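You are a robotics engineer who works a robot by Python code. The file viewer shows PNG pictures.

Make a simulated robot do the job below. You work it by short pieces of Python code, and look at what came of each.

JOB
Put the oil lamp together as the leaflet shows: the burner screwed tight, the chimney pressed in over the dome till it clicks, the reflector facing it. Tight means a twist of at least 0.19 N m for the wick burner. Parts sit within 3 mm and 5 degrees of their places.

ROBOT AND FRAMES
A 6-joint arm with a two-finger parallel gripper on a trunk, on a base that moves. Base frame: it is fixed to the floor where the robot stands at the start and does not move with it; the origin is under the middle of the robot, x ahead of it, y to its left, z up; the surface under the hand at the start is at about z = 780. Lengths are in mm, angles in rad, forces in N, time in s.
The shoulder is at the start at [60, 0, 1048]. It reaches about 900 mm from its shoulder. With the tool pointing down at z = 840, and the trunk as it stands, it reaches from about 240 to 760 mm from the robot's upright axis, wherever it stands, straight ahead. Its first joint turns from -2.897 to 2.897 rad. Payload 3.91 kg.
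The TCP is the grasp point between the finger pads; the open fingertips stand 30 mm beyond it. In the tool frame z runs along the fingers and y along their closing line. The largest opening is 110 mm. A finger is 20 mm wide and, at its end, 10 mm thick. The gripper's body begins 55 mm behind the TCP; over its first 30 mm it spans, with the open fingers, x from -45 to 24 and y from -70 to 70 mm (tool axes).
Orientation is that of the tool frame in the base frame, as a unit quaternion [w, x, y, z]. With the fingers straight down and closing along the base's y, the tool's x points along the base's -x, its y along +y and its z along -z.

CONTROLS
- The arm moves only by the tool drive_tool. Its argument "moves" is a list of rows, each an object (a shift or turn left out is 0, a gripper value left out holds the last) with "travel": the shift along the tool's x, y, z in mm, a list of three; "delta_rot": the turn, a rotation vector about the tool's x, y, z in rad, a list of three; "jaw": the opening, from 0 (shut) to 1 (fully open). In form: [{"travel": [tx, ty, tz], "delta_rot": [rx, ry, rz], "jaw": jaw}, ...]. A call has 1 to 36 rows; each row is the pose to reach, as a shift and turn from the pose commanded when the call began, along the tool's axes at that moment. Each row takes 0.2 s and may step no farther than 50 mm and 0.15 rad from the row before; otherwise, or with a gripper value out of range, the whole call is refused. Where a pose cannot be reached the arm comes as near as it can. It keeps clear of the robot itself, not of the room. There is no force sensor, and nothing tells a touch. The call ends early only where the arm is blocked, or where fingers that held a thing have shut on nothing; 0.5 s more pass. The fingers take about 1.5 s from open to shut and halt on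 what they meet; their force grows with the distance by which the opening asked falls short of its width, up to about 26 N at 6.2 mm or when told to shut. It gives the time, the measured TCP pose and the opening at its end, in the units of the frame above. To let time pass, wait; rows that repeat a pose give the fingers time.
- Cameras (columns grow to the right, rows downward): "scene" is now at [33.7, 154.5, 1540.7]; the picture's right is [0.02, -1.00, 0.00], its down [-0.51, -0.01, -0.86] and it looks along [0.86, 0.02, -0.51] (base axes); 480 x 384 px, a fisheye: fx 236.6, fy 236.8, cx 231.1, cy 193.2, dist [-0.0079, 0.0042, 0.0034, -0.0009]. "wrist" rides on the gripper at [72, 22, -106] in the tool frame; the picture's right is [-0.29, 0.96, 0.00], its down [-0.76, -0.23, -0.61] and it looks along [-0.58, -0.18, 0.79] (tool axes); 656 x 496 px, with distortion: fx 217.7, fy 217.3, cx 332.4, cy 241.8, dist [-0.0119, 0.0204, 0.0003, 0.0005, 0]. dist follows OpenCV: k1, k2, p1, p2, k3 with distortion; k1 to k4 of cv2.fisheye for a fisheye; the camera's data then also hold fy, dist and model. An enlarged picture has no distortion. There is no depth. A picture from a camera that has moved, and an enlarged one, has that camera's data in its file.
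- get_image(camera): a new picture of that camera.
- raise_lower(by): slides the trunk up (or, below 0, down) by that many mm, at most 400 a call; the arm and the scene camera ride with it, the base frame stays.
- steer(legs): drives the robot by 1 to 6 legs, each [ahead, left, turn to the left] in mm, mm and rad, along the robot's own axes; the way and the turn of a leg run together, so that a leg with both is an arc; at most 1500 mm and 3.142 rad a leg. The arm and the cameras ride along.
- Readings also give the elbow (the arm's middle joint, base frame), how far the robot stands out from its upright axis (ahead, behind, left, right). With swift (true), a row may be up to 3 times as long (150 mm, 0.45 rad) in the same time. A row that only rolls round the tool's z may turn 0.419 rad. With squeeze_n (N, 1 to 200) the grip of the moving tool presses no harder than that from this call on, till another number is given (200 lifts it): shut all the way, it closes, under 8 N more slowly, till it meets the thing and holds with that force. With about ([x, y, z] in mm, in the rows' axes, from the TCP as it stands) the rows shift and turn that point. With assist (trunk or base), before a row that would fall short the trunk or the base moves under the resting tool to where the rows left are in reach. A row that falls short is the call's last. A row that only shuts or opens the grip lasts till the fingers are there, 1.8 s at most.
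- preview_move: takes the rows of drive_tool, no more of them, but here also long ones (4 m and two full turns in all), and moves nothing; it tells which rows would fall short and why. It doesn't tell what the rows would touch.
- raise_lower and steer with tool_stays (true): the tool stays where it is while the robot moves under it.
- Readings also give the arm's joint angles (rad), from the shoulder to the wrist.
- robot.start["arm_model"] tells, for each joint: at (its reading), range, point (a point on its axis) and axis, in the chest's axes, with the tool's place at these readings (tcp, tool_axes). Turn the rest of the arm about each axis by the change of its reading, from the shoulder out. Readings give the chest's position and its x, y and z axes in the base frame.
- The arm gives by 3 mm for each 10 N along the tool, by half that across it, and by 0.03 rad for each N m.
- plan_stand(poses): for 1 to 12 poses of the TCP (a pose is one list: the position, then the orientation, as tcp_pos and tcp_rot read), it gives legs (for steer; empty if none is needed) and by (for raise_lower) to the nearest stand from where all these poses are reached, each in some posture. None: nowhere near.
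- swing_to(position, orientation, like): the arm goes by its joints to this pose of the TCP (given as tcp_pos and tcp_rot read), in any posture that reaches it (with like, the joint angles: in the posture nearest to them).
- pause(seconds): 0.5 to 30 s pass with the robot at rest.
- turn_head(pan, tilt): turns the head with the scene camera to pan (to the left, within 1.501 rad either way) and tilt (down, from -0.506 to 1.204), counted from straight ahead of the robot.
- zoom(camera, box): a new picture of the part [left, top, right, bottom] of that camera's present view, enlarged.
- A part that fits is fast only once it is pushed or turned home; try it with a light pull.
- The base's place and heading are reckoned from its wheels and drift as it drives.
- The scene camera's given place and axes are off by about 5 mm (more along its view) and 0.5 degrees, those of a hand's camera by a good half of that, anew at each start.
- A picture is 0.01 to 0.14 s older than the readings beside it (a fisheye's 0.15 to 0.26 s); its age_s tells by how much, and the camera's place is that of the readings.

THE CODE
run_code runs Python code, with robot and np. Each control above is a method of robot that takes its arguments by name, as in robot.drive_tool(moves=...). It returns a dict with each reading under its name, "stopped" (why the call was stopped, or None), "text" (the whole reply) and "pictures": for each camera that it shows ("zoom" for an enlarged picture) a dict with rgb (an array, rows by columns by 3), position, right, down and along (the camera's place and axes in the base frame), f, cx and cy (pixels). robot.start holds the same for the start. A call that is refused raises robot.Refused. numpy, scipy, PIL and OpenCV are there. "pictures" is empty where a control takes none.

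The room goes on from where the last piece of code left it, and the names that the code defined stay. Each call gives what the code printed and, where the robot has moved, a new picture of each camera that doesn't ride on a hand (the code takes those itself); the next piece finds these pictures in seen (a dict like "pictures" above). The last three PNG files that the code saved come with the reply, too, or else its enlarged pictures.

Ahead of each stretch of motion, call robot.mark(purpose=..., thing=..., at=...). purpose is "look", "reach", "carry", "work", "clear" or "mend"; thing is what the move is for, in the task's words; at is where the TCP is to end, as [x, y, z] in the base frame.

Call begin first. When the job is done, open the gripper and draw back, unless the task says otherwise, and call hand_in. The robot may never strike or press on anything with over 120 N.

Request:
begin()

```text
The code runs in /workdir/runs/start0.
t: 0.0
tcp_pos: [386.1, -241.3, 1093.7]
tcp_rot: [0.0, 0.0, 1.0, 0.0]
grip_width: 109.7
joint angles: [0.639, 0.318, 0.0, 1.475, 0.0, 1.347, -0.639]
elbow: [130.3, -47.9, 1401.7]
trunk travel left (down, up): [-488.0, 102.0]
robot x, y, heading: [-1.5, -2.1, 0.001]
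stands out: [441.0, 296.0, 296.0, 312.0]
chest position: [0.1, -0.2, 1047.9]
chest axes: [[1.0, 0.0, -0.0004], [0.0, 1.0, 0.0], [0.0004, 0.0, 1.0]]
head pan, tilt: [0.019, 0.536]
at 0 s; pictures: scene
```

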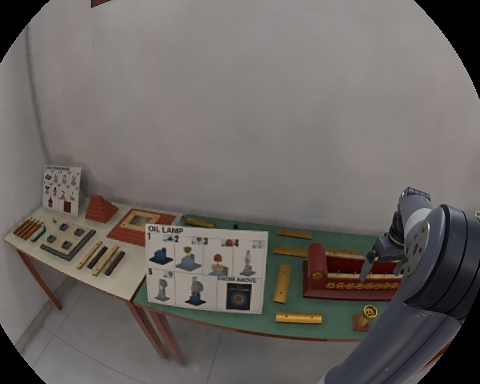

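```python
print(robot.start.keys())
for k,v in robot.start.items():
    if k not in ('pictures',): print(k, v)
from PIL import Image
r=robot.zoom(camera="scene", box=[135,210,280,325])
Image.fromarray(r['pictures']['zoom']['rgb']).save('z1.png')
print({k:(v if k!='rgb' else v.shape) for k,v in r['pictures']['zoom'].items()})
r=robot.get_image(camera="wrist")
Image.fromarray(r['pictures']['wrist']['rgb']).save('w1.png')
print({k:(v if k!='rgb' else v.shape) for k,v in r['pictures']['wrist'].items()})
```

```text
dict_keys(['stopped', 'text', 't', 'tcp_pos', 'tcp_rot', 'grip_width', 'joint angles', 'elbow', 'trunk travel left (down, up)', 'robot x, y, heading', 'stands out', 'chest position', 'chest axes', 'head pan, tilt', 'pictures', 'arm_model'])
stopped None
text t: 0.0
tcp_pos: [386.1, -241.3, 1093.7]
tcp_rot: [0.0, 0.0, 1.0, 0.0]
grip_width: 109.7
joint angles: [0.639, 0.318, 0.0, 1.475, 0.0, 1.347, -0.639]
elbow: [130.3, -47.9, 1401.7]
trunk travel left (down, up): [-488.0, 102.0]
robot x, y, heading: [-1.5, -2.1, 0.001]
stands out: [441.0, 296.0, 296.0, 312.0]
chest position: [0.1, -0.2, 1047.9]
chest axes: [[1.0, 0.0, -0.0004], [0.0, 1.0, 0.0], [0.0004, 0.0, 1.0]]
head pan, tilt: [0.019, 0.536]
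t 0.0
tcp_pos [386.1, -241.3, 1093.7]
tcp_rot [0.0, 0.0, 1.0, 0.0]
grip_width 109.7
joint angles [0.639, 0.318, 0.0, 1.475, 0.0, 1.347, -0.639]
elbow [130.3, -47.9, 1401.7]
trunk travel left (down, up) [-488.0, 102.0]
robot x, y, heading [-1.5, -2.1, 0.001]
stands out [441.0, 296.0, 296.0, 312.0]
chest position [0.1, -0.2, 1047.9]
chest axes [[1.0, 0.0, -0.0004], [0.0, 1.0, 0.0], [0.0004, 0.0, 1.0]]
head pan, tilt [0.019, 0.536]
arm_model {'at': [0.63827, 0.31852, 0.0, 1.4755, 0.0, 1.34757, -0.63827], 'range': [[-2.86234, 2.86234], [-1.46608, 2.05949], [0.0, 0.0], [0.03491, 2.6529], [-2.86234, 2.86234], [-2.00713, 2.00713], [-3.00197, 3.00197]], 'point': [[59.7, 0.0, -165.4], [59.6, 0.0, 0.2], [87.0, -20.3, 103.9], [128.2, -50.9, 355.3], [207.1, -109.4, 302.3], [386.0, -242.1, 251.8], [386.1, -242.2, 181.8]], 'axis': [[0.0004, 0.0, -1.0], [0.5957, 0.8032, 0.0002], [0.0, 0.0, 0.0], [0.5957, 0.8032, 0.0002], [0.7833, -0.581, -0.221], [0.5957, 0.8032, 0.0001], [0.0004, -0.0001, -1.0]], 'slides': [False, False, False, False, False, False, False], 'tcp': [386.1, -242.2, 46.8], 'tool_axes': [[-1.0, 0.0, -0.0004], [0.0, 1.0, -0.0001], [0.0004, -0.0001, -1.0]]}
{'position': array([  33.7,  154.5, 1540.7]), 'right': array([ 0.0193, -0.9998,  0.    ]), 'down': array([-0.5104, -0.0098, -0.8599]), 'along': array([ 0.8597,  0.0166, -0.5105]), 'f': 663.7, 'cx': 323.3, 'cy': -5.5, 'age_s': 0.255, 'rgb': (480, 480, 3)}
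{'position': array([ 314.7, -220.1, 1200.3]), 'right': array([ 0.2904,  0.9569, -0.0012]), 'down': array([ 0.7607, -0.2301,  0.6069]), 'along': array([ 0.5805, -0.1771, -0.7947]), 'f': 217.7, 'cx': 332.4, 'cy': 241.8, 'fy': 217.3, 'dist': array([-0.0119,  0.0204,  0.0003,  0.0005,  0.    ]), 'model': 'radial', 'age_s': 0.043, 'rgb': (496, 656, 3)}
at 0 s; pictures: z1.png, w1.png
```

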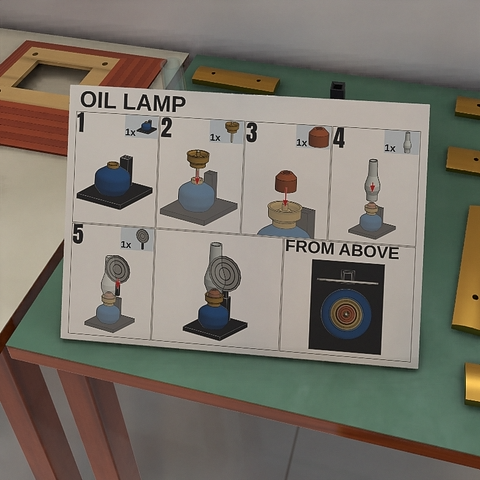

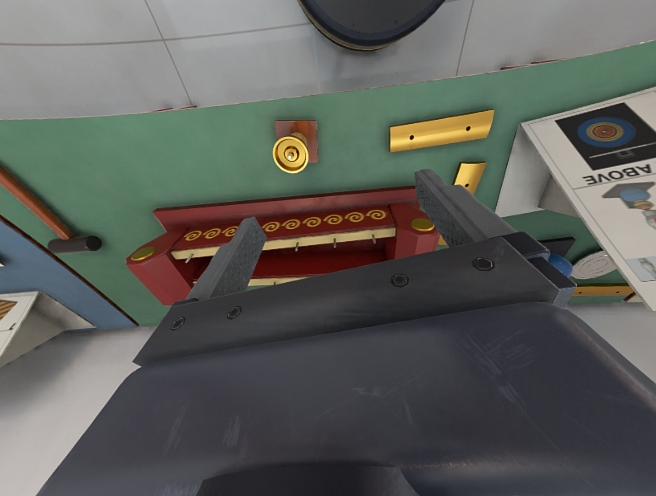

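```python
def Z(cam,box,name):
    r=robot.zoom(camera=cam, box=box)
    p=r['pictures']['zoom']
    Image.fromarray(p['rgb']).save(name)
    return p
ps=[Z('scene',b,'tmp.png') for b in ([143,222,208,275],[205,225,270,280],[143,265,215,312],[200,265,270,318])]
im=Image.new('RGB',(960,960))
for i,p in enumerate(ps): im.paste(Image.fromarray(p['rgb']),((i%2)*480,(i//2)*480))
import os; os.remove('tmp.png')
im.save('leaf.png')
p=Z('wrist',[500,200,656,330],'w2.png')
p=Z('wrist',[250,105,340,190],'w3.png')
```

```text
at 0 s; pictures: leaf.png, w2.png, w3.png
```

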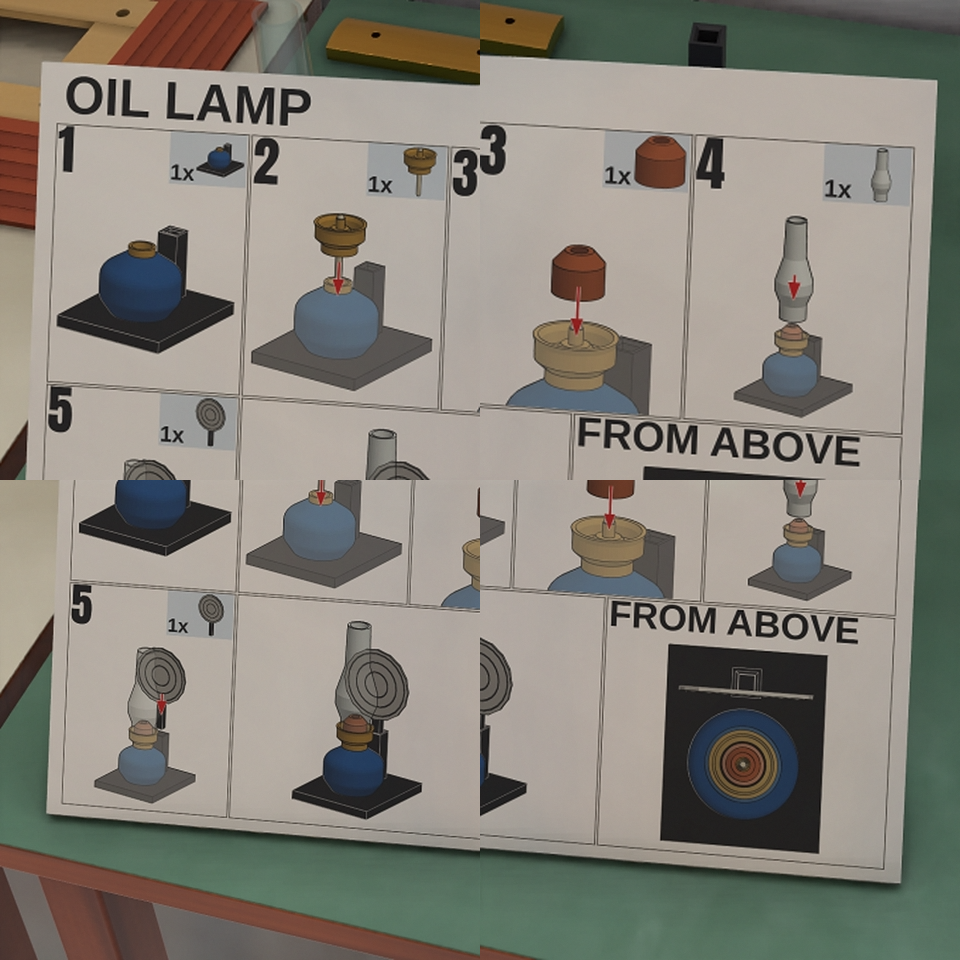

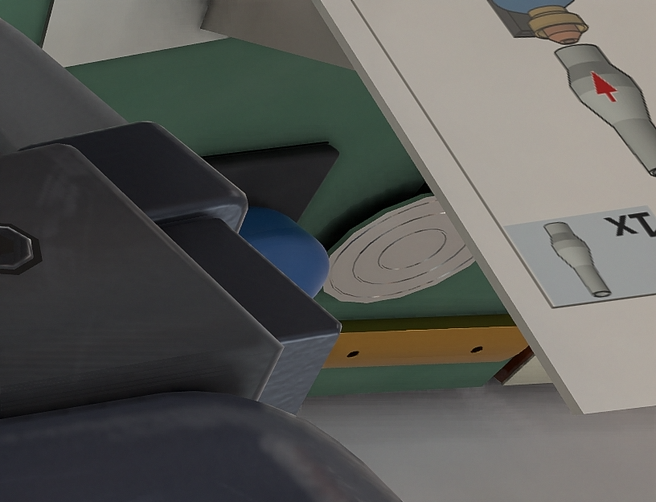

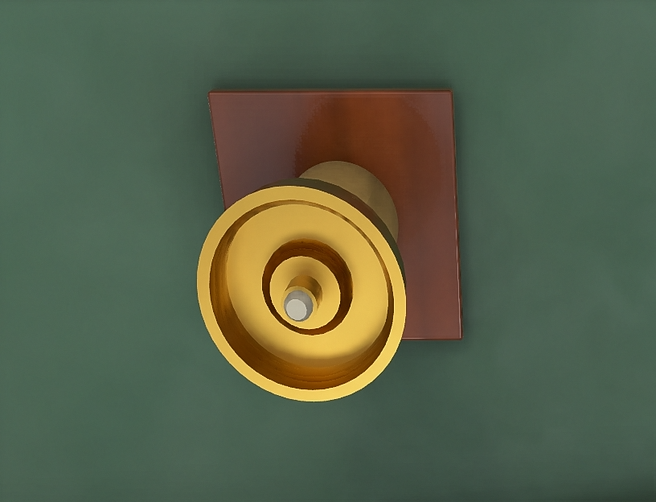

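```python
import cv2
from scipy.spatial.transform import Rotation as Rot
def ray(p,u,v):
    f=p['f']; fy=p.get('fy',f)
    K=np.array([[f,0,p['cx']],[0,fy,p['cy']],[0,0,1.]])
    pt=np.array([[[u,v]]],float)
    if 'dist' in p:
        if p['model']=='radial': x,y=cv2.undistortPoints(pt,K,np.array(p['dist']))[0,0]
        else: x,y=cv2.fisheye.undistortPoints(pt,K,np.array(p['dist']))[0,0]
    else: x,y=(u-p['cx'])/f,(v-p['cy'])/fy
    d=p['right']*x+p['down']*y+p['along']
    return np.array(p['position'],float), d/np.linalg.norm(d)
def onz(p,u,v,z):
    o,d=ray(p,u,v); return o+d*(z-o[2])/d[2]
def proj(p,X):
    X=np.atleast_2d(np.array(X,float))-p['position']
    c=np.linalg.solve(np.c_[p['right'],p['down'],p['along']],X.T).T
    f=p['f']; fy=p.get('fy',f)
    K=np.array([[f,0,p['cx']],[0,fy,p['cy']],[0,0,1.]])
    if 'dist' in p and p['model']!='radial':
        return cv2.fisheye.projectPoints(c[None].copy(),np.zeros(3),np.zeros(3),K,np.array(p['dist']))[0].reshape(-1,2)
    return cv2.projectPoints(c.copy(),np.zeros(3),np.zeros(3),K,np.array(p.get('dist',np.zeros(5))))[0].reshape(-1,2)
def tri(obs):
    A=np.zeros((3,3));b=np.zeros(3);R=[]
    for p,u,v in obs:
        o,d=ray(p,u,v);M=np.eye(3)-np.outer(d,d);A+=M;b+=M@o;R.append((o,M))
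    X=np.linalg.solve(A,b)
    return X.round(1),[round(float(np.linalg.norm(M@(X-o))),1) for o,M in R]
np.set_printoptions(suppress=True,precision=3)
S0=robot.get_image(camera='scene')['pictures']['scene']
W0=robot.get_image(camera='wrist')['pictures']['wrist']
wb=p
print(S0['model'])
print('leaflet BR',tri([(S0,262,314),(W0,521,123)]))
for n,(u,v) in dict(BL=(148,302),BR=(262,314)).items(): print(n,onz(S0,u,v,780))
print('burner',tri([(S0,370,311),(W0,292,154)]))
print('bar',tri([(S0,322,323),(W0,389,127)]))
sb=Z('scene',[335,290,395,345],'s1.png')
s2=Z('scene',[155,190,255,260],'s2.png')
s3=Z('scene',[250,200,430,350],'s3.png')
```

```text
fisheye
leaflet BR (array([463.6,  55. , 796.9]), [0.8, 0.8])
BL [499.707 479.319 780.   ]
BR [472.48  52.6  780.  ]
burner (array([ 379.4, -300.1,  886.1]), [1.6, 1.6])
bar (array([ 403.8, -151.8,  804.6]), [0.8, 0.8])
at 0 s; pictures: s1.png, s2.png, s3.png
```

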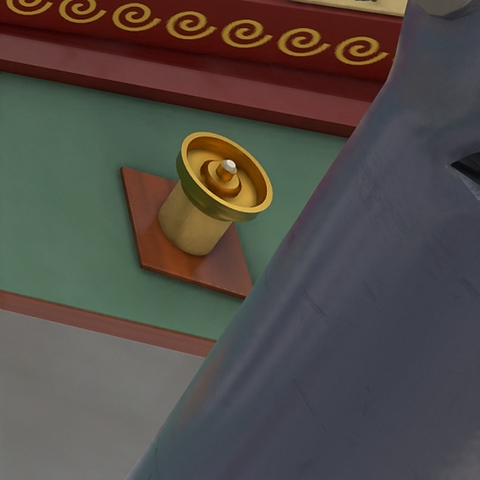

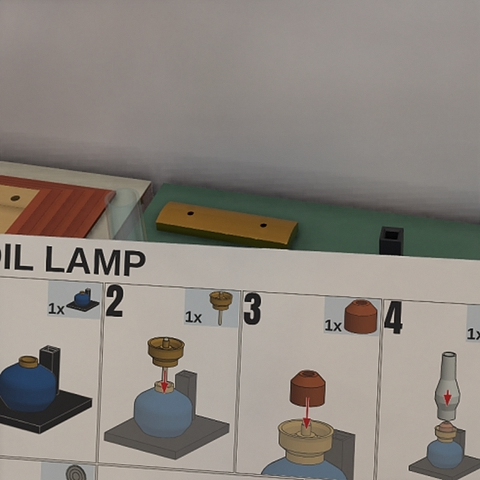

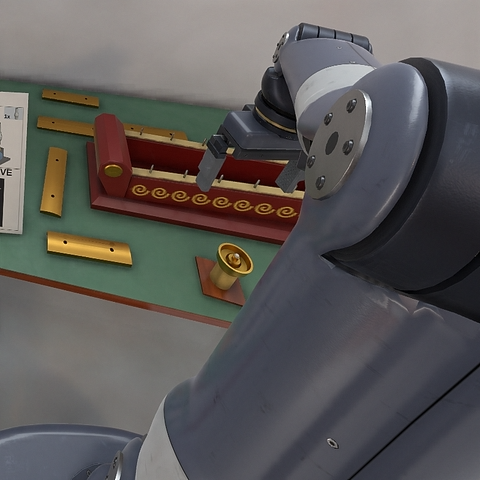

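```python
w2=Z('wrist',[500,200,656,330],'w2.png')
l2=ps[1]
print('leaf TR',tri([(l2,936-480,81),(w2,583,413)]))
w4=Z('wrist',[480,80,656,220],'w4.png')
for z in (780,900,950,1000): print(z,'post',onz(l2,707-480,32,z),'chim',onz(s2,126,194,z))
print('refl',onz(w2,412,248,790),'base corner',onz(w2,337,148,790),'bar hole',tri([(w2,476,350),(s2,190,213)]),tri([(w2,352,354),(s2,263,225)]))
print('TL',onz(ps[0],43,62,1060))
for u,v in [(135,300),(180,318),(230,332),(280,338),(330,340),(360,339),(183,215),(250,224),(320,231),(380,238)]: print(u,v,onz(S0,u,v,780))
print('wick',tri([(sb,230,165),(wb,297,307)]))
print('plate corners',tri([(sb,122,167),(wb,463,339)]),tri([(sb,142,266),(wb,452,91)]))
Image.fromarray(S0['rgb']).resize((1440,1152),Image.LANCZOS).save('S0.png')
```

```text
leaf TR (array([ 615. ,   46.8, 1050.1]), [2.2, 2.2])
780 post [991.909 147.236 780.   ] chim [1058.289  462.082  780.   ]
900 post [840.752 148.382 900.   ] chim [896.661 413.561 900.   ]
950 post [777.77 148.86 950.  ] chim [829.316 393.344 950.   ]
1000 post [ 714.788  149.337 1000.   ] chim [ 761.971  373.127 1000.   ]
refl [875.405 301.949 790.   ] base corner [766.023 225.746 790.   ] bar hole (array([994.1, 373.9, 800.4]), [1.5, 1.5]) (array([972.8, 289.3, 801. ]), [1.7, 1.7])
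TL [ 633.561  457.865 1060.   ]
135 300 [500.724 534.622 780.   ]
180 318 [444.7  343.81 780.  ]
230 332 [398.798 165.285 780.   ]
280 338 [370.89   -2.423 780.   ]
330 340 [ 341.932 -176.74   780.   ]
360 339 [ 323.945 -291.518  780.   ]
183 215 [1073.525  440.824  780.   ]
250 224 [1003.227   74.93   780.   ]
320 231 [ 939.12  -290.255  780.   ]
380 238 [ 857.388 -632.86   780.   ]
wick (array([ 381.5, -304.4,  888.5]), [1.9, 1.9])
plate corners (array([ 423.3, -282. ,  804.2]), [1.8, 1.8]) (array([ 359.9, -263.9,  799.1]), [2.2, 2.2])
at 0 s; pictures: w2.png, w4.png, S0.png
```

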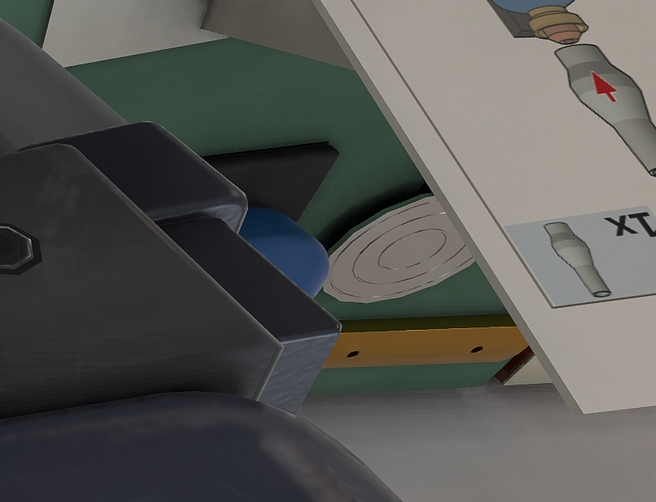

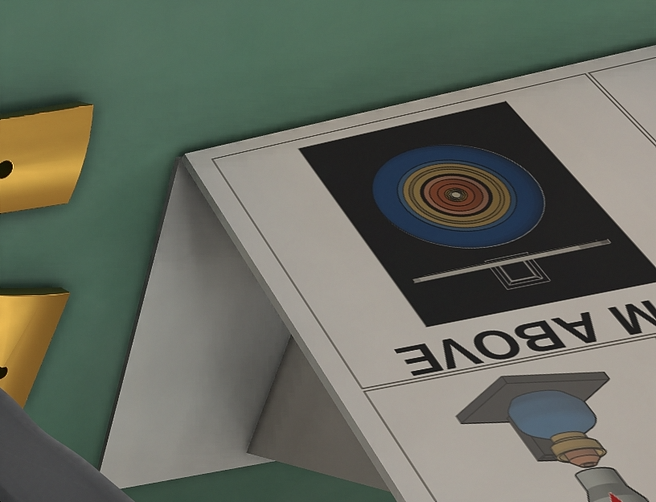

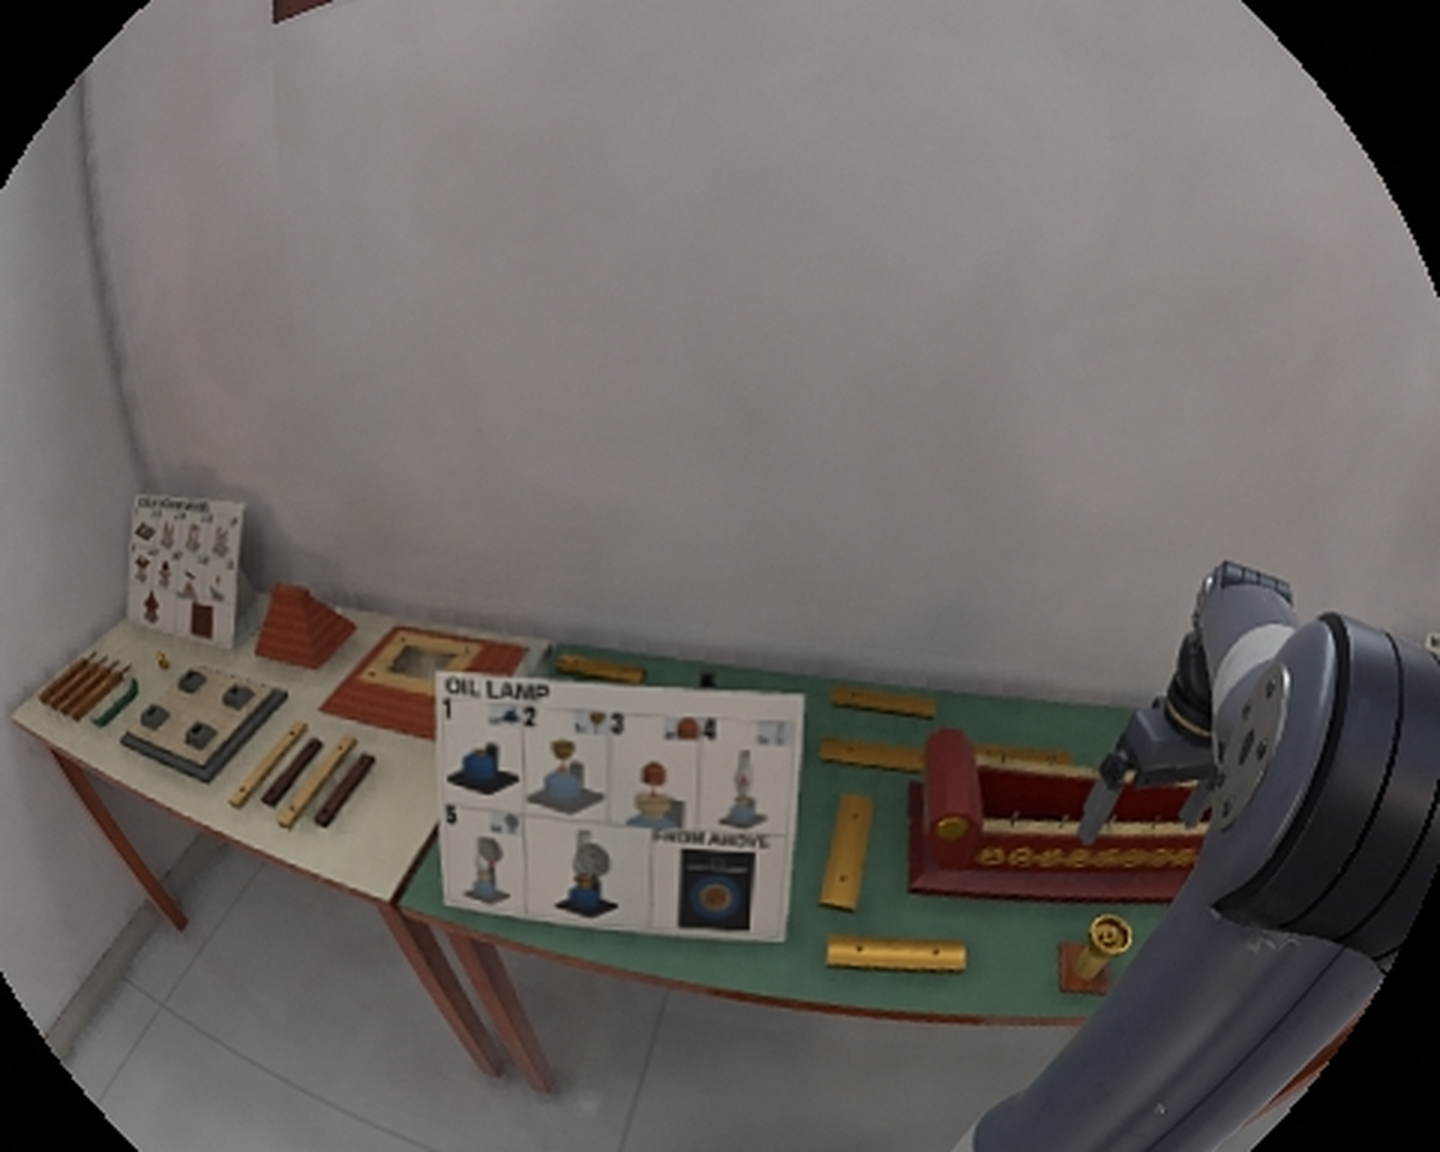

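```python
robot.mark(purpose="look",thing="lamp parts behind the leaflet",at=[386,-241,1094])
r=robot.raise_lower(by=100,tool_stays=True);print(r['text'])
r=robot.turn_head(pan=0.0,tilt=1.0);print(r['text'])
S1=robot.get_image(camera='scene')['pictures']['scene']
Image.fromarray(S1['rgb']).resize((1440,1152),Image.LANCZOS).save('S1.png')
print({k:v for k,v in S1.items() if k!='rgb'})
```

```text
t: 2.0
tcp_pos: [387.4, -242.3, 1092.3]
tcp_rot: [-0.001, 0.0, 1.0, 0.0]
grip_width: 109.7
joint angles: [0.639, 0.442, 0.0, 1.641, 0.0, 1.059, -0.639]
elbow: [162.3, -77.3, 1487.2]
trunk travel left (down, up): [-588.0, 2.0]
robot x, y, heading: [-1.5, -2.1, 0.001]
stands out: [444.0, 296.0, 296.0, 312.0]
chest position: [0.6, 0.7, 1146.4]
chest axes: [[1.0, 0.0, -0.0005], [0.0, 1.0, 0.0001], [0.0005, -0.0001, 1.0]]
head pan, tilt: [0.019, 0.536]
t: 3.3
tcp_pos: [387.9, -242.2, 1093.2]
tcp_rot: [0.0, 0.0, 1.0, 0.0]
grip_width: 109.7
joint angles: [0.639, 0.44, 0.0, 1.641, 0.0, 1.061, -0.639]
elbow: [162.3, -77.3, 1487.2]
trunk travel left (down, up): [-588.0, 2.0]
robot x, y, heading: [-1.5, -2.1, 0.001]
stands out: [443.0, 296.0, 296.0, 312.0]
chest position: [0.6, 0.7, 1146.3]
chest axes: [[1.0, 0.0, -0.0004], [0.0, 1.0, 0.0001], [0.0004, -0.0001, 1.0]]
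head pan, tilt: [0.002, 0.998]
{'position': array([  12.4,  152.8, 1600.6]), 'right': array([ 0.001, -1.   , -0.   ]), 'down': array([-0.841, -0.001, -0.542]), 'along': array([ 0.542,  0.001, -0.841]), 'f': 236.6, 'cx': 231.1, 'cy': 193.2, 'fy': 236.8, 'dist': array([-0.008,  0.004,  0.003, -0.001]), 'model': 'fisheye', 'age_s': 0.255}
at 3 s; pictures: scene, S1.png
```

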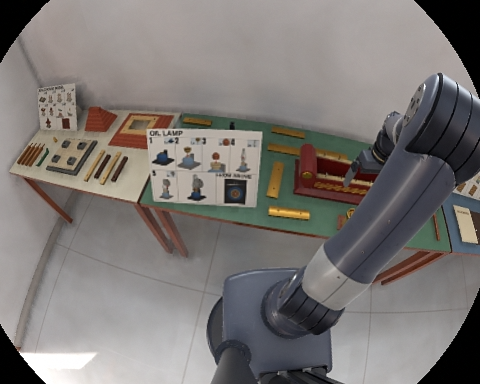

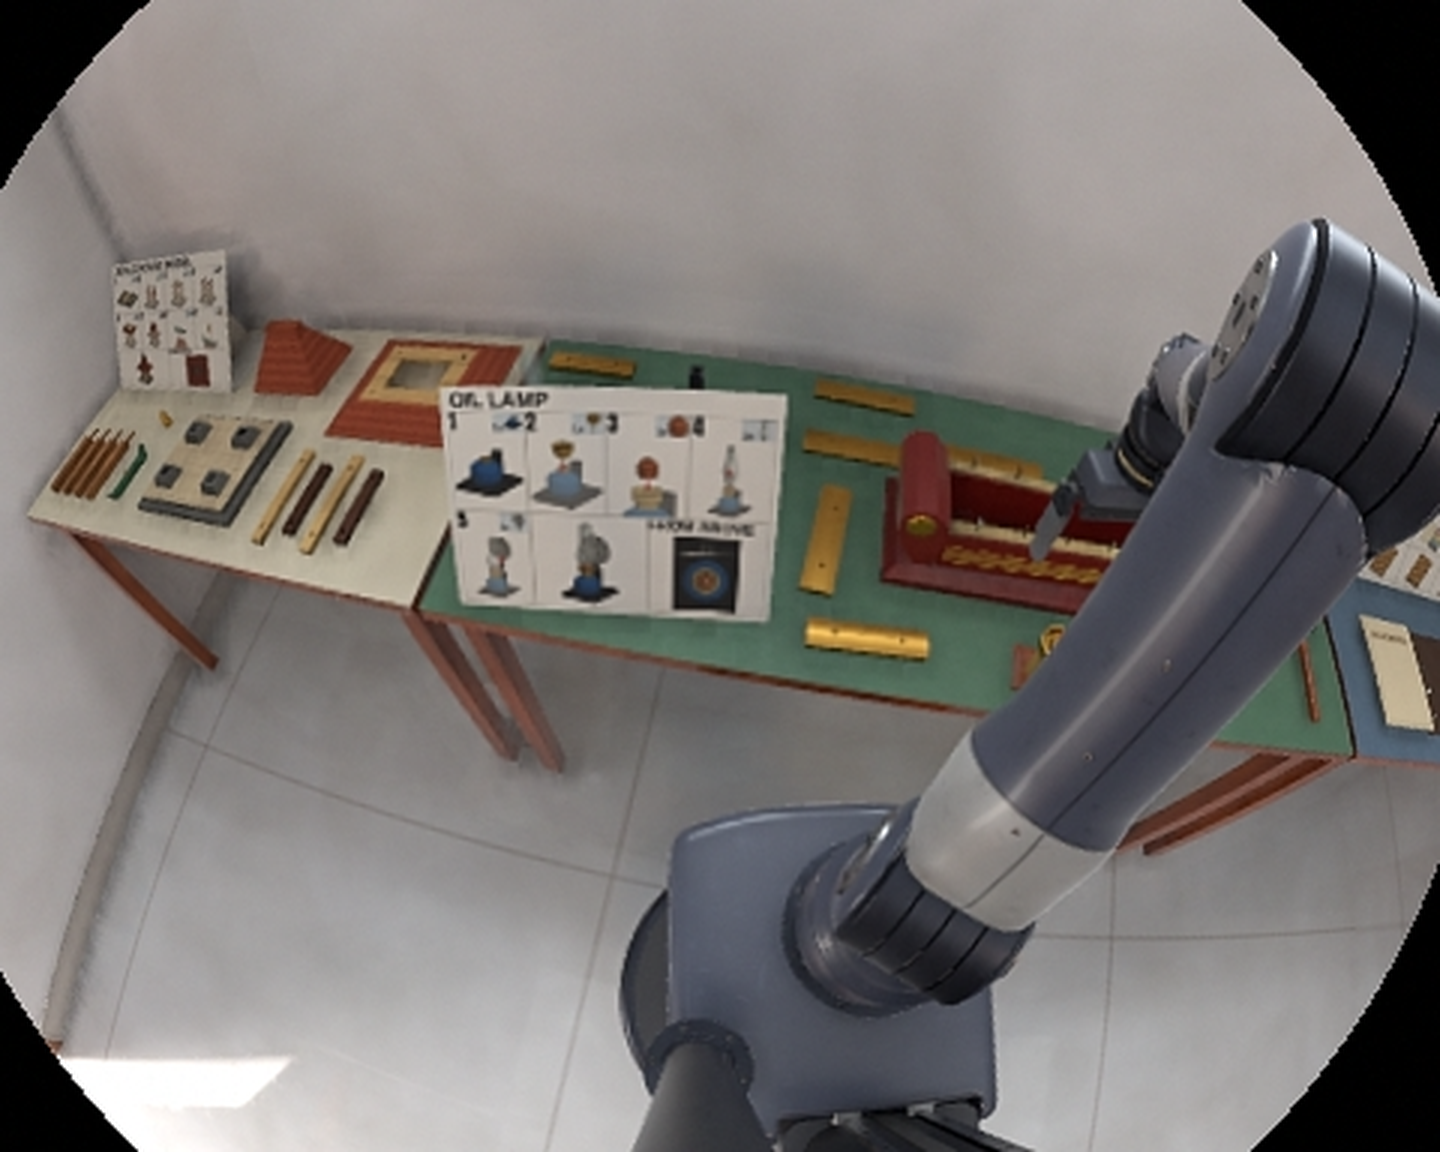

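```python
for u,v in [(678,835),(780,805),(900,805),(995,1105),(700,1060),(870,1115)]: print(u,v,onz(S1,u/3,v/3,981))
for u,v in [(555,770),(510,758),(1150,852)]: print('leg',onz(S1,u/3,v/3,0))
for u,v in [(418,610),(700,668),(970,708),(1352,757),(547,338),(1100,427)]: print('edge',onz(S1,u/3,v/3,790))
s4=Z('scene',[160,100,250,145],'s4.png')
wb2=Z('wrist',[250,105,340,190],'w3.png')
W1=robot.get_image(camera='wrist')['pictures']['wrist']
print({k:v for k,v in W1.items() if k!='rgb'})
s5=Z('scene',[190,250,350,384],'s5.png')
```

```text
678 835 [145.996 166.39  981.   ]
780 805 [172.822  75.752 981.   ]
900 805 [167.891 -35.153 981.   ]
995 1105 [-120.398 -104.54   981.   ]
700 1060 [-53.276 147.265 981.   ]
870 1115 [-111.438    7.363  981.   ]
leg [508.246 480.411   0.   ]
leg [533.821 593.702   0.   ]
leg [  217.648 -1014.032    -0.   ]
edge [483.759 537.021 790.   ]
edge [401.828 144.912 790.   ]
edge [ 338.165 -203.737  790.   ]
edge [ 190.967 -924.923  790.   ]
edge [1071.257  427.932  790.   ]
edge [ 872.62 -601.58  790.  ]
{'position': array([ 314.8, -220.3, 1199.8]), 'right': array([ 0.29 ,  0.957, -0.002]), 'down': array([ 0.761, -0.23 ,  0.607]), 'along': array([ 0.58 , -0.177, -0.795]), 'f': 217.7, 'cx': 332.4, 'cy': 241.8, 'fy': 217.3, 'dist': array([-0.012,  0.02 ,  0.   ,  0.001,  0.   ]), 'model': 'radial', 'age_s': 0.042}
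at 3 s; pictures: s4.png, w3.png, s5.png
```

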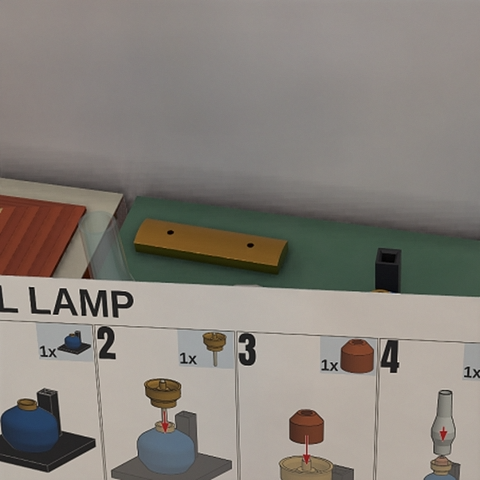

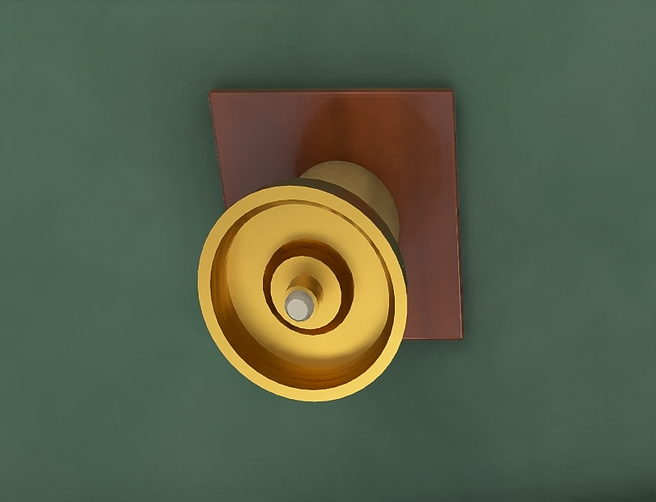

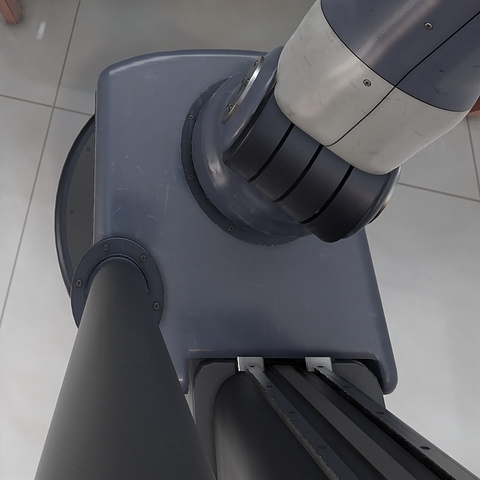

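```python
from scipy.optimize import least_squares
from scipy.spatial.transform import Slerp
from PIL import ImageDraw
print('post',tri([(l2,707-480,32),(s4,389,256)]),'chim',tri([(s2,126,194),(s4,97,214)]))
def circ(c,r,n=90,R=np.eye(3)):
    a=np.linspace(0,2*np.pi,n+1); return np.array(c)+np.c_[r*np.cos(a),r*np.sin(a),0*a]@R.T
def overlay(p,curves,name,scale=1,pts=[]):
    im=Image.fromarray(p['rgb']); im=im.resize((int(im.width*scale),int(im.height*scale)),Image.LANCZOS); d=ImageDraw.Draw(im)
    cols=['red','cyan','lime','magenta','yellow','white']
    for i,c in enumerate(curves):
        q=(proj(p,c)+.5)*scale-.5; d.line([tuple(x) for x in q],fill=cols[i%6],width=1)
    for X in pts:
        q=(proj(p,X)[0]+.5)*scale-.5; d.ellipse([q[0]-2,q[1]-2,q[0]+2,q[1]+2],outline='red')
    if name: im.save(name)
    return im
def fitcirc(obs,x0,fix={}):
    # obs: list of (p,[(u,v)..]); params x,y,z,r
    free=[i for i in range(4) if i not in fix]
    def full(q):
        x=np.array(x0,float); x[free]=q
        for i,v in fix.items(): x[i]=v
        return x
    def res(q):
        x=full(q)
        return [np.linalg.norm(onz(p,u,v,x[2])[:2]-x[:2])-x[3] for p,pts in obs for u,v in pts]
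    s=least_squares(res,np.array(x0,float)[free]); return full(s.x).round(2),np.abs(s.fun).max().round(2)
rimw=[(197,285),(300,185),(406,300),(314,401),(228,212),(378,222),(380,372),(230,365)]
rims=[(181,152),(203,132),(272,190),(250,212),(245,148),(207,194)]
print(fitcirc([(wb,rimw),(sb,rims)],[380,-303,880,24]))
def Rq(q): return Rot.from_quat([q[1],q[2],q[3],q[0]])
def qR(R):
    q=R.as_quat(); return [float(q[3]),float(q[0]),float(q[1]),float(q[2])]
DOWN=Rq([0,0,1,0])
def yawR(a): return Rot.from_euler('z',a)*DOWN
print(robot.preview_move(moves=[{"travel":[6,-61,130],"jaw":0.7}])['text'])
```

```text
post (array([817. , 147.9, 918.8]), [0.7, 0.7]) chim (array([896.7, 414.5, 899.7]), [0.9, 0.9])
(array([ 381.73, -303.99,  881.65,   25.51]), np.float64(2.67))
every row is in reach
at 3 s; pictures: scene
```

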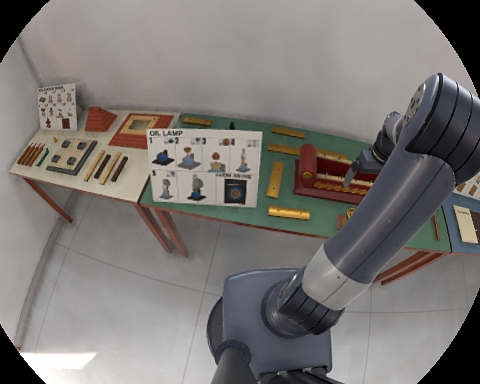

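```python
class St: pass
st=St(); st.p=np.array([387.0,-242.0,1093.7]); st.R=DOWN; st.jaw=1.0; st.last=r
def rows_for(poses):
    rows=[]
    for P,R,j in poses:
        row={"travel":[float(x) for x in st.R.inv().apply(np.array(P)-st.p)],"delta_rot":[float(x) for x in (st.R.inv()*R).as_rotvec()]}
        if j is not None: row["jaw"]=float(np.clip(j,0,1))
        rows.append(row)
    return rows
def path(wps,step=35,rstep=0.11,jaw=None,blend=0.0,nmin=3):
    # wps: list of (P,R); smooth timing, rounded corners
    Ps=[st.p]+[np.array(w[0],float) for w in wps]; Rs=[st.R]+[w[1] for w in wps]
    L=[max(np.linalg.norm(Ps[i+1]-Ps[i])/step,(Rs[i].inv()*Rs[i+1]).magnitude()/rstep,1e-6) for i in range(len(wps))]
    s=np.r_[0,np.cumsum(L)]; sl=Slerp(s,Rot.concatenate(Rs)); Ps=np.array(Ps)
    n=max(nmin,int(np.ceil(s[-1]+1.3)))
    v=np.minimum(1,np.minimum(np.arange(n)+.6,np.arange(n)[::-1]+.6)/1.8)
    t=np.minimum(np.cumsum(v)/v.sum()*s[-1],s[-1]); out=[]
    for k,x in enumerate(t):
        b=min(blend,x,s[-1]-x); xs=np.clip(np.linspace(x-b,x+b,9),0,s[-1])
        P=np.array([np.interp(xs,s,Ps[:,i]).mean() for i in range(3)])
        j=None if jaw is None else jaw
        out.append((P,sl(xs).mean(),j))
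    return out
def run(poses,show=True,**kw):
    r=robot.drive_tool(moves=rows_for(poses),**kw)
    st.last=r
    if r['stopped']:
        print('STOPPED',r['text']); st.p=np.array(r['tcp_pos'],float); st.R=Rq(r['tcp_rot'])
    else:
        st.p=np.array(poses[-1][0],float); st.R=poses[-1][1]
    if show: rep(r)
    return r
def rep(r):
    print('t',r['t'],'tcp',r['tcp_pos'],'cmd',st.p.round(1),'rot err(base)',(Rq(r['tcp_rot'])*st.R.inv()).as_rotvec().round(4),'grip',r['grip_width'],'q',r['joint angles'],'chest',r['chest position'])
def wpic(name=None):
    p=robot.get_image(camera='wrist')['pictures']['wrist']
    if name: Image.fromarray(p['rgb']).save(name)
    return p
def spic(name=None):
    p=robot.get_image(camera='scene')['pictures']['scene']
    if name: Image.fromarray(p['rgb']).save(name)
    return p
def ZA(cam,X,half,name=None):
    p=robot.get_image(camera=cam)['pictures'][cam]; u,v=proj(p,X)[0]; H,W=p['rgb'].shape[:2]
    u=np.clip(u,half,W-half); v=np.clip(v,half,H-half)
    q=robot.zoom(camera=cam,box=[int(round(u-half)),int(round(v-half)),int(round(u+half)),int(round(v+half))])['pictures']['zoom']
    if name: Image.fromarray(q['rgb']).save(name)
    return q
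robot.mark(purpose="reach",thing="wick burner",at=[382,-304,890])
r=run(path([([382,-304,945],DOWN)],jaw=0.72))
print(r['text']); print(r['pictures'].keys())
W2=wpic('w1.png'); wb3=ZA('wrist',[382,-304,875],55,'w3.png')
```

```text
t 5.0 tcp [380.5, -305.2, 944.7] cmd [ 382. -304.  945.] rot err(base) [0.    0.002 0.   ] grip 78.9 q [0.759, 0.803, 0.0, 1.609, 0.0, 0.731, -0.759] chest [0.7, 0.4, 1146.4]
t: 5.0
tcp_pos: [380.5, -305.2, 944.7]
tcp_rot: [-0.001, 0.0, 1.0, 0.0]
grip_width: 78.9
joint angles: [0.759, 0.803, 0.0, 1.609, 0.0, 0.731, -0.759]
elbow: [235.4, -167.4, 1419.1]
joints allow a turn about the tool's z of: [3.665, -2.269]
trunk travel left (down, up): [-588.0, 2.0]
robot x, y, heading: [-1.5, -2.1, 0.001]
stands out: [441.0, 296.0, 296.0, 364.0]
chest position: [0.7, 0.4, 1146.4]
chest axes: [[1.0, 0.0, -0.0005], [0.0, 1.0, 0.0003], [0.0005, -0.0003, 1.0]]
head pan, tilt: [0.002, 0.998]
dict_keys([])
at 5 s; pictures: scene, w1.png, w3.png
```

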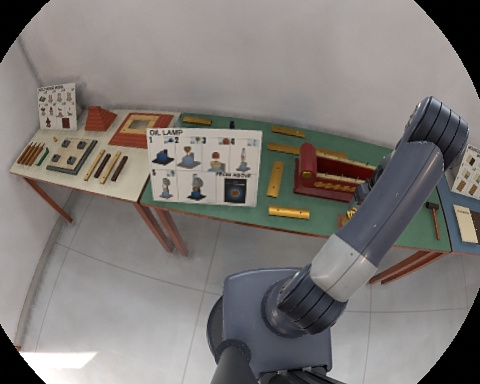

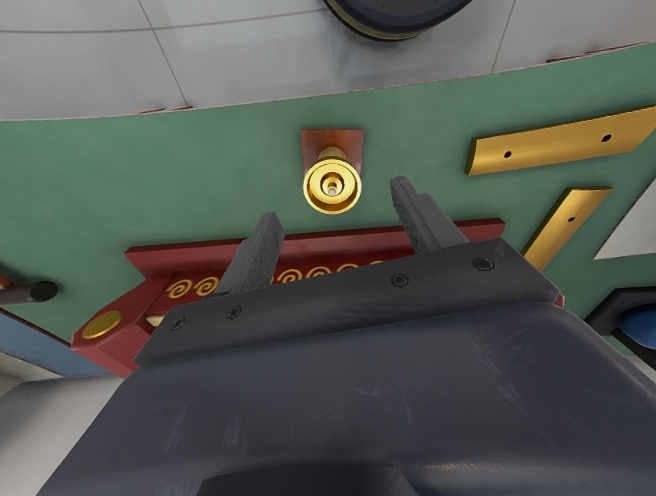

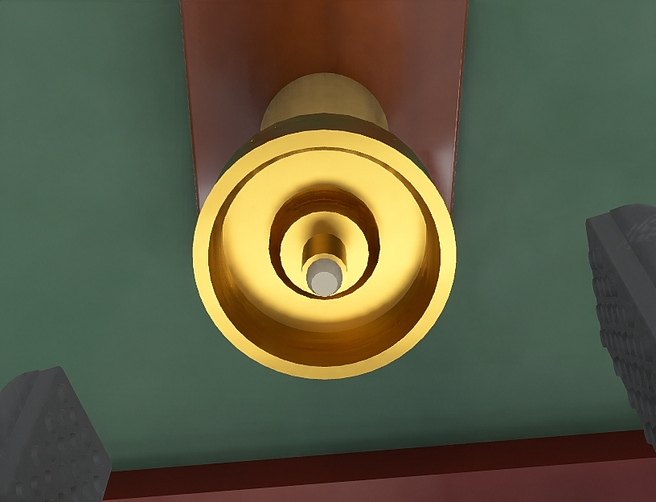

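```python
from scipy.ndimage import map_coordinates, gaussian_filter
def edges(p,c,r,w=5,n=72,arc=None,R=np.eye(3),sig=0.8):
    C=circ(c,r,n,R)[:-1]; C2=circ(c,r+0.3,n,R)[:-1]
    q=proj(p,C); t=np.roll(q,-1,0)-np.roll(q,1,0); nn=np.c_[t[:,1],-t[:,0]]; nn/=np.linalg.norm(nn,axis=1)[:,None]
    img=gaussian_filter(p['rgb'].astype(float),(sig,sig,0)); out=[]; s=np.arange(-w,w+.01,.25)
    for i in range(n):
        a=360*i/n
        if arc is not None and not any((a-a0)%360<=(a1-a0)%360 for a0,a1 in arc): continue
        pts=q[i]+s[:,None]*nn[i]
        if pts.min()<1 or pts[:,0].max()>img.shape[1]-2 or pts[:,1].max()>img.shape[0]-2: continue
        prof=np.stack([map_coordinates(img[...,k],[pts[:,1],pts[:,0]],order=1) for k in range(3)],1)
        g=gaussian_filter(np.linalg.norm(np.gradient(prof,axis=0),axis=1),1.5); out.append(tuple(pts[g.argmax()]))
    return out
def fitcirc(obs,x0,fix={}):
    free=[i for i in range(4) if i not in fix]
    def full(q):
        x=np.array(x0,float); x[free]=q
        for i,v in fix.items(): x[i]=v
        return x
    OD=[ray(p,u,v) for p,pts in obs for u,v in pts]; O=np.array([a for a,b in OD]); D=np.array([b for a,b in OD])
    def res(q):
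        x=full(q); X=O+D*((x[2]-O[:,2])/D[:,2])[:,None]
        return np.linalg.norm(X[:,:2]-x[:2],axis=1)-x[3]
    s=least_squares(res,np.array(x0,float)[free],loss='soft_l1',f_scale=0.15); return full(s.x).round(2),float(np.median(np.abs(s.fun)).round(2))
rim3=[(192,247),(325,130),(457,247),(325,379),(230,163),(420,163),(420,338),(230,340)]
x,e=fitcirc([(wb2,rimw),(wb3,rim3)],[380,-303,880,24]);print(x,e)
obs=[]
for p_,pts in ((wb2,rimw),(wb3,rim3)):
    xi,_=fitcirc([(p_,pts)],x,{2:x[2]}); E=edges(p_,xi[:3],xi[3],w=4); obs.append((p_,E)); print(fitcirc([(p_,E)],x,{2:x[2]}))
x,e=fitcirc(obs,x);print(x,e)
print('wick',tri([(wb2,298,309),(wb3,324,283)]))
overlay(wb3,[circ(x[:3],x[3]),circ(x[:3]-[0,0,16],x[3]),circ(x[:3]-[0,0,12],x[3]-3.3)],'o.png',1.5)
```

```text
[ 385.51 -306.26  870.18   25.76] 0.18
(array([ 385.54, -306.25,  870.18,   25.88]), 0.03)
(array([ 385.83, -306.44,  870.18,   25.52]), 0.02)
[ 385.78 -306.41  869.86   25.74] 0.18
wick (array([ 385.8, -306.3,  878.4]), [0.2, 0.2])
at 5 s; pictures: o.png
```

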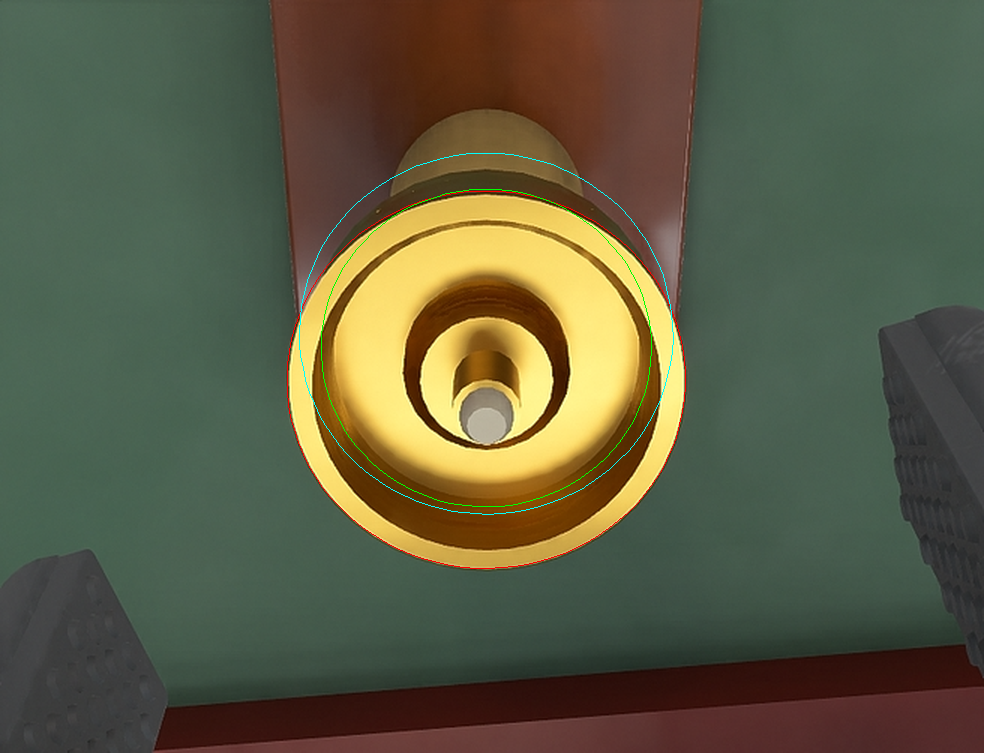

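```python
st.p+=np.array([-1,-0.6,0])
robot.mark(purpose="reach",thing="wick burner",at=[386,-306.5,878])
r=run(path([([386,-306.5,912],DOWN),([386,-306.5,878],DOWN)],step=25,blend=0.5))
W3=wpic('w1.png'); wb4=ZA('wrist',[386,-306,865],85,'w3.png')
print(fitcirc([(wb4,edges(wb4,[386,-306.4,867],26,w=12))],x))
overlay(wb4,[circ([386,-306.4,867],26)],'o.png',1.5)
```

```text
t 6.9 tcp [386.8, -305.0, 877.6] cmd [ 386.  -306.5  878. ] rot err(base) [0. 0. 0.] grip 78.9 q [0.752, 0.965, 0.0, 1.58, -0.002, 0.597, -0.752] chest [0.8, 0.4, 1146.3]
(array([ 313.7, -283.1,  983.5,    0. ]), 0.0)
at 7 s; pictures: scene, w1.png, w3.png, o.png
```

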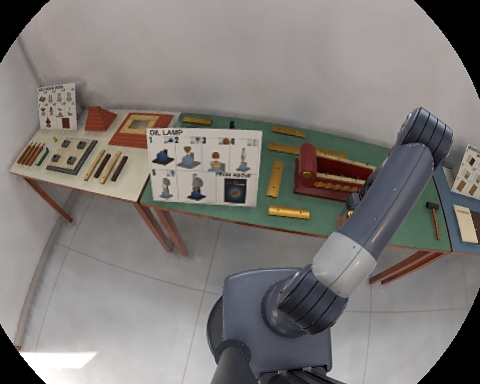

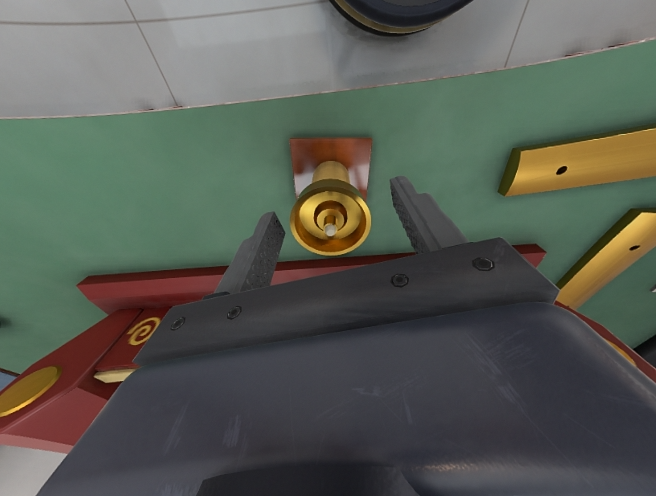

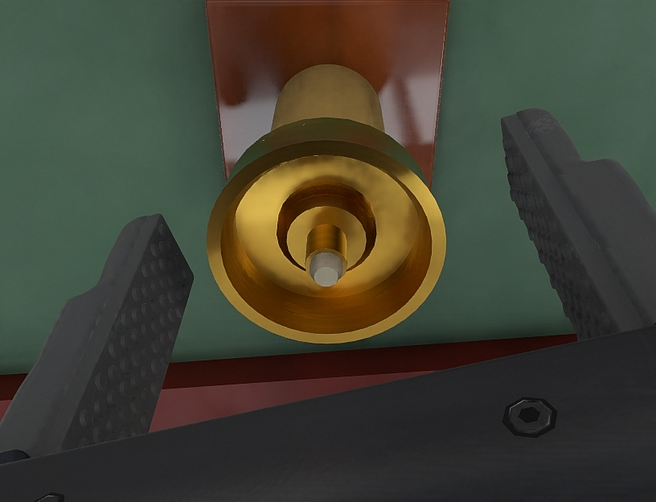

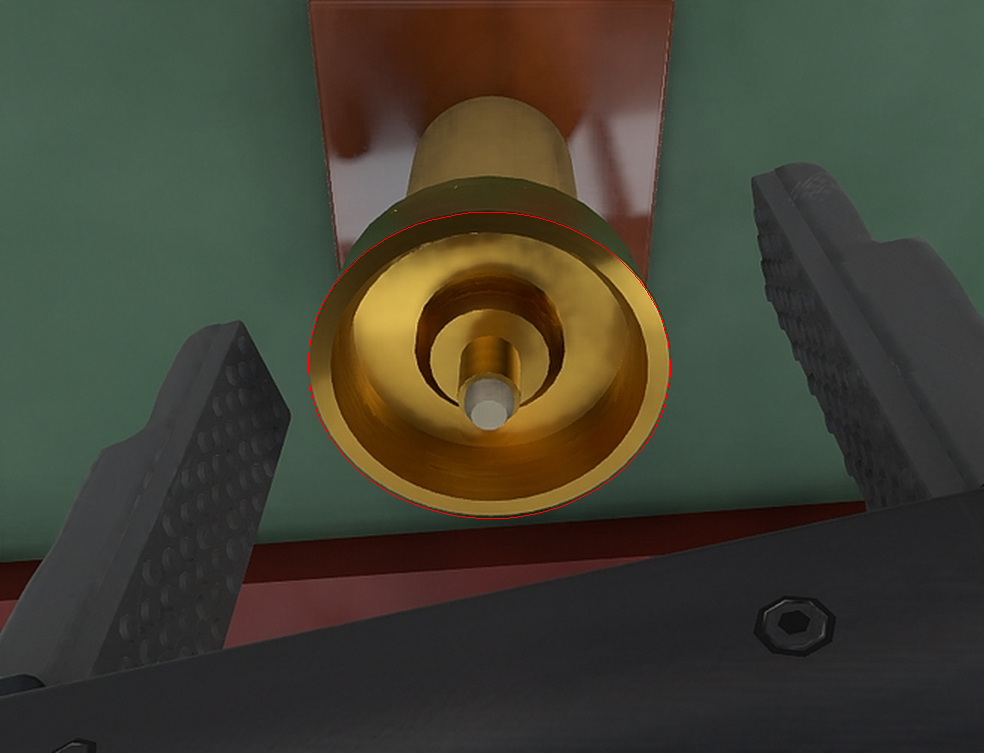

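```python
print({k:v for k,v in W3.items() if k!='rgb'})
CAMP=np.array([72,22,-106.]); 
M0=np.c_[W0['right'],W0['down'],W0['along']]
CAMR=Rot.from_matrix(np.array([[-1,0,0.0004],[0,1,0],[-0.0004,0,-1]]).T@M0)
print(CAMR.as_matrix().T)
def toolpose(p):
    R=Rot.from_matrix(np.c_[p['right'],p['down'],p['along']])*CAMR.inv()
    return p['position']-R.apply(CAMP),R
def intool(p):
    q=dict(p); M=CAMR.as_matrix(); q['position']=CAMP; q['right'],q['down'],q['along']=M.T; return q
for w in (W0,W1,W2,W3): P,R=toolpose(w); print(P,(R*DOWN.inv()).as_rotvec())
t4=intool(wb4)
for u,v in [(161,214),(193,277),(501,118)]: print(onz(t4,u,v,30))
h=39.45
def padbox(s,h): return np.array([[10,s*h,-20],[10,s*h,30],[-10,s*h,30],[-10,s*h,-20]])
overlay(t4,[padbox(1,h),padbox(-1,h)],'o.png',1.5)
E=edges(wb4,[386,-306.4,867],26,w=4)
for z in (865,867,869): print(fitcirc([(wb4,E)],x,{2:z}),[fitcirc([o],x,{2:z})[0] for o in obs])
```

```text
{'position': array([ 313.7, -283.1,  983.5]), 'right': array([0.29 , 0.957, 0.   ]), 'down': array([ 0.76 , -0.231,  0.608]), 'along': array([ 0.581, -0.176, -0.794]), 'f': 217.7, 'cx': 332.4, 'cy': 241.8, 'fy': 217.3, 'dist': array([-0.012,  0.02 ,  0.   ,  0.001,  0.   ]), 'model': 'radial', 'age_s': 0.038}
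[[-0.29   0.957  0.001]
 [-0.761 -0.23  -0.607]
 [-0.58  -0.177  0.795]]
[ 386.742 -242.1   1094.329] [ 0. -0.  0.]
[ 386.835 -242.333 1093.831] [-0. -0.  0.]
[ 382.094 -305.085  945.199] [ 0.002 -0.001  0.001]
[ 385.856 -304.997  877.585] [ 0.001 -0.001  0.   ]
[ 10.684 -40.045  30.   ]
[ -8.625 -40.38   30.   ]
[10.854 41.881 30.   ]
(array([ 386.73, -306.7 ,  865.  ,   26.21]), 0.02) [array([ 386.66, -307.6 ,  865.  ,   26.29]), array([ 388.  , -307.1 ,  865.  ,   26.25])]
(array([ 385.5 , -306.31,  867.  ,   25.77]), 0.02) [array([ 386.23, -307.08,  867.  ,   26.13]), array([ 387.16, -306.84,  867.  ,   25.97])]
(array([ 384.26, -305.91,  869.  ,   25.33]), 0.02) [array([ 385.8 , -306.56,  869.  ,   25.97]), array([ 386.32, -306.59,  869.  ,   25.69])]
at 7 s; pictures: o.png
```

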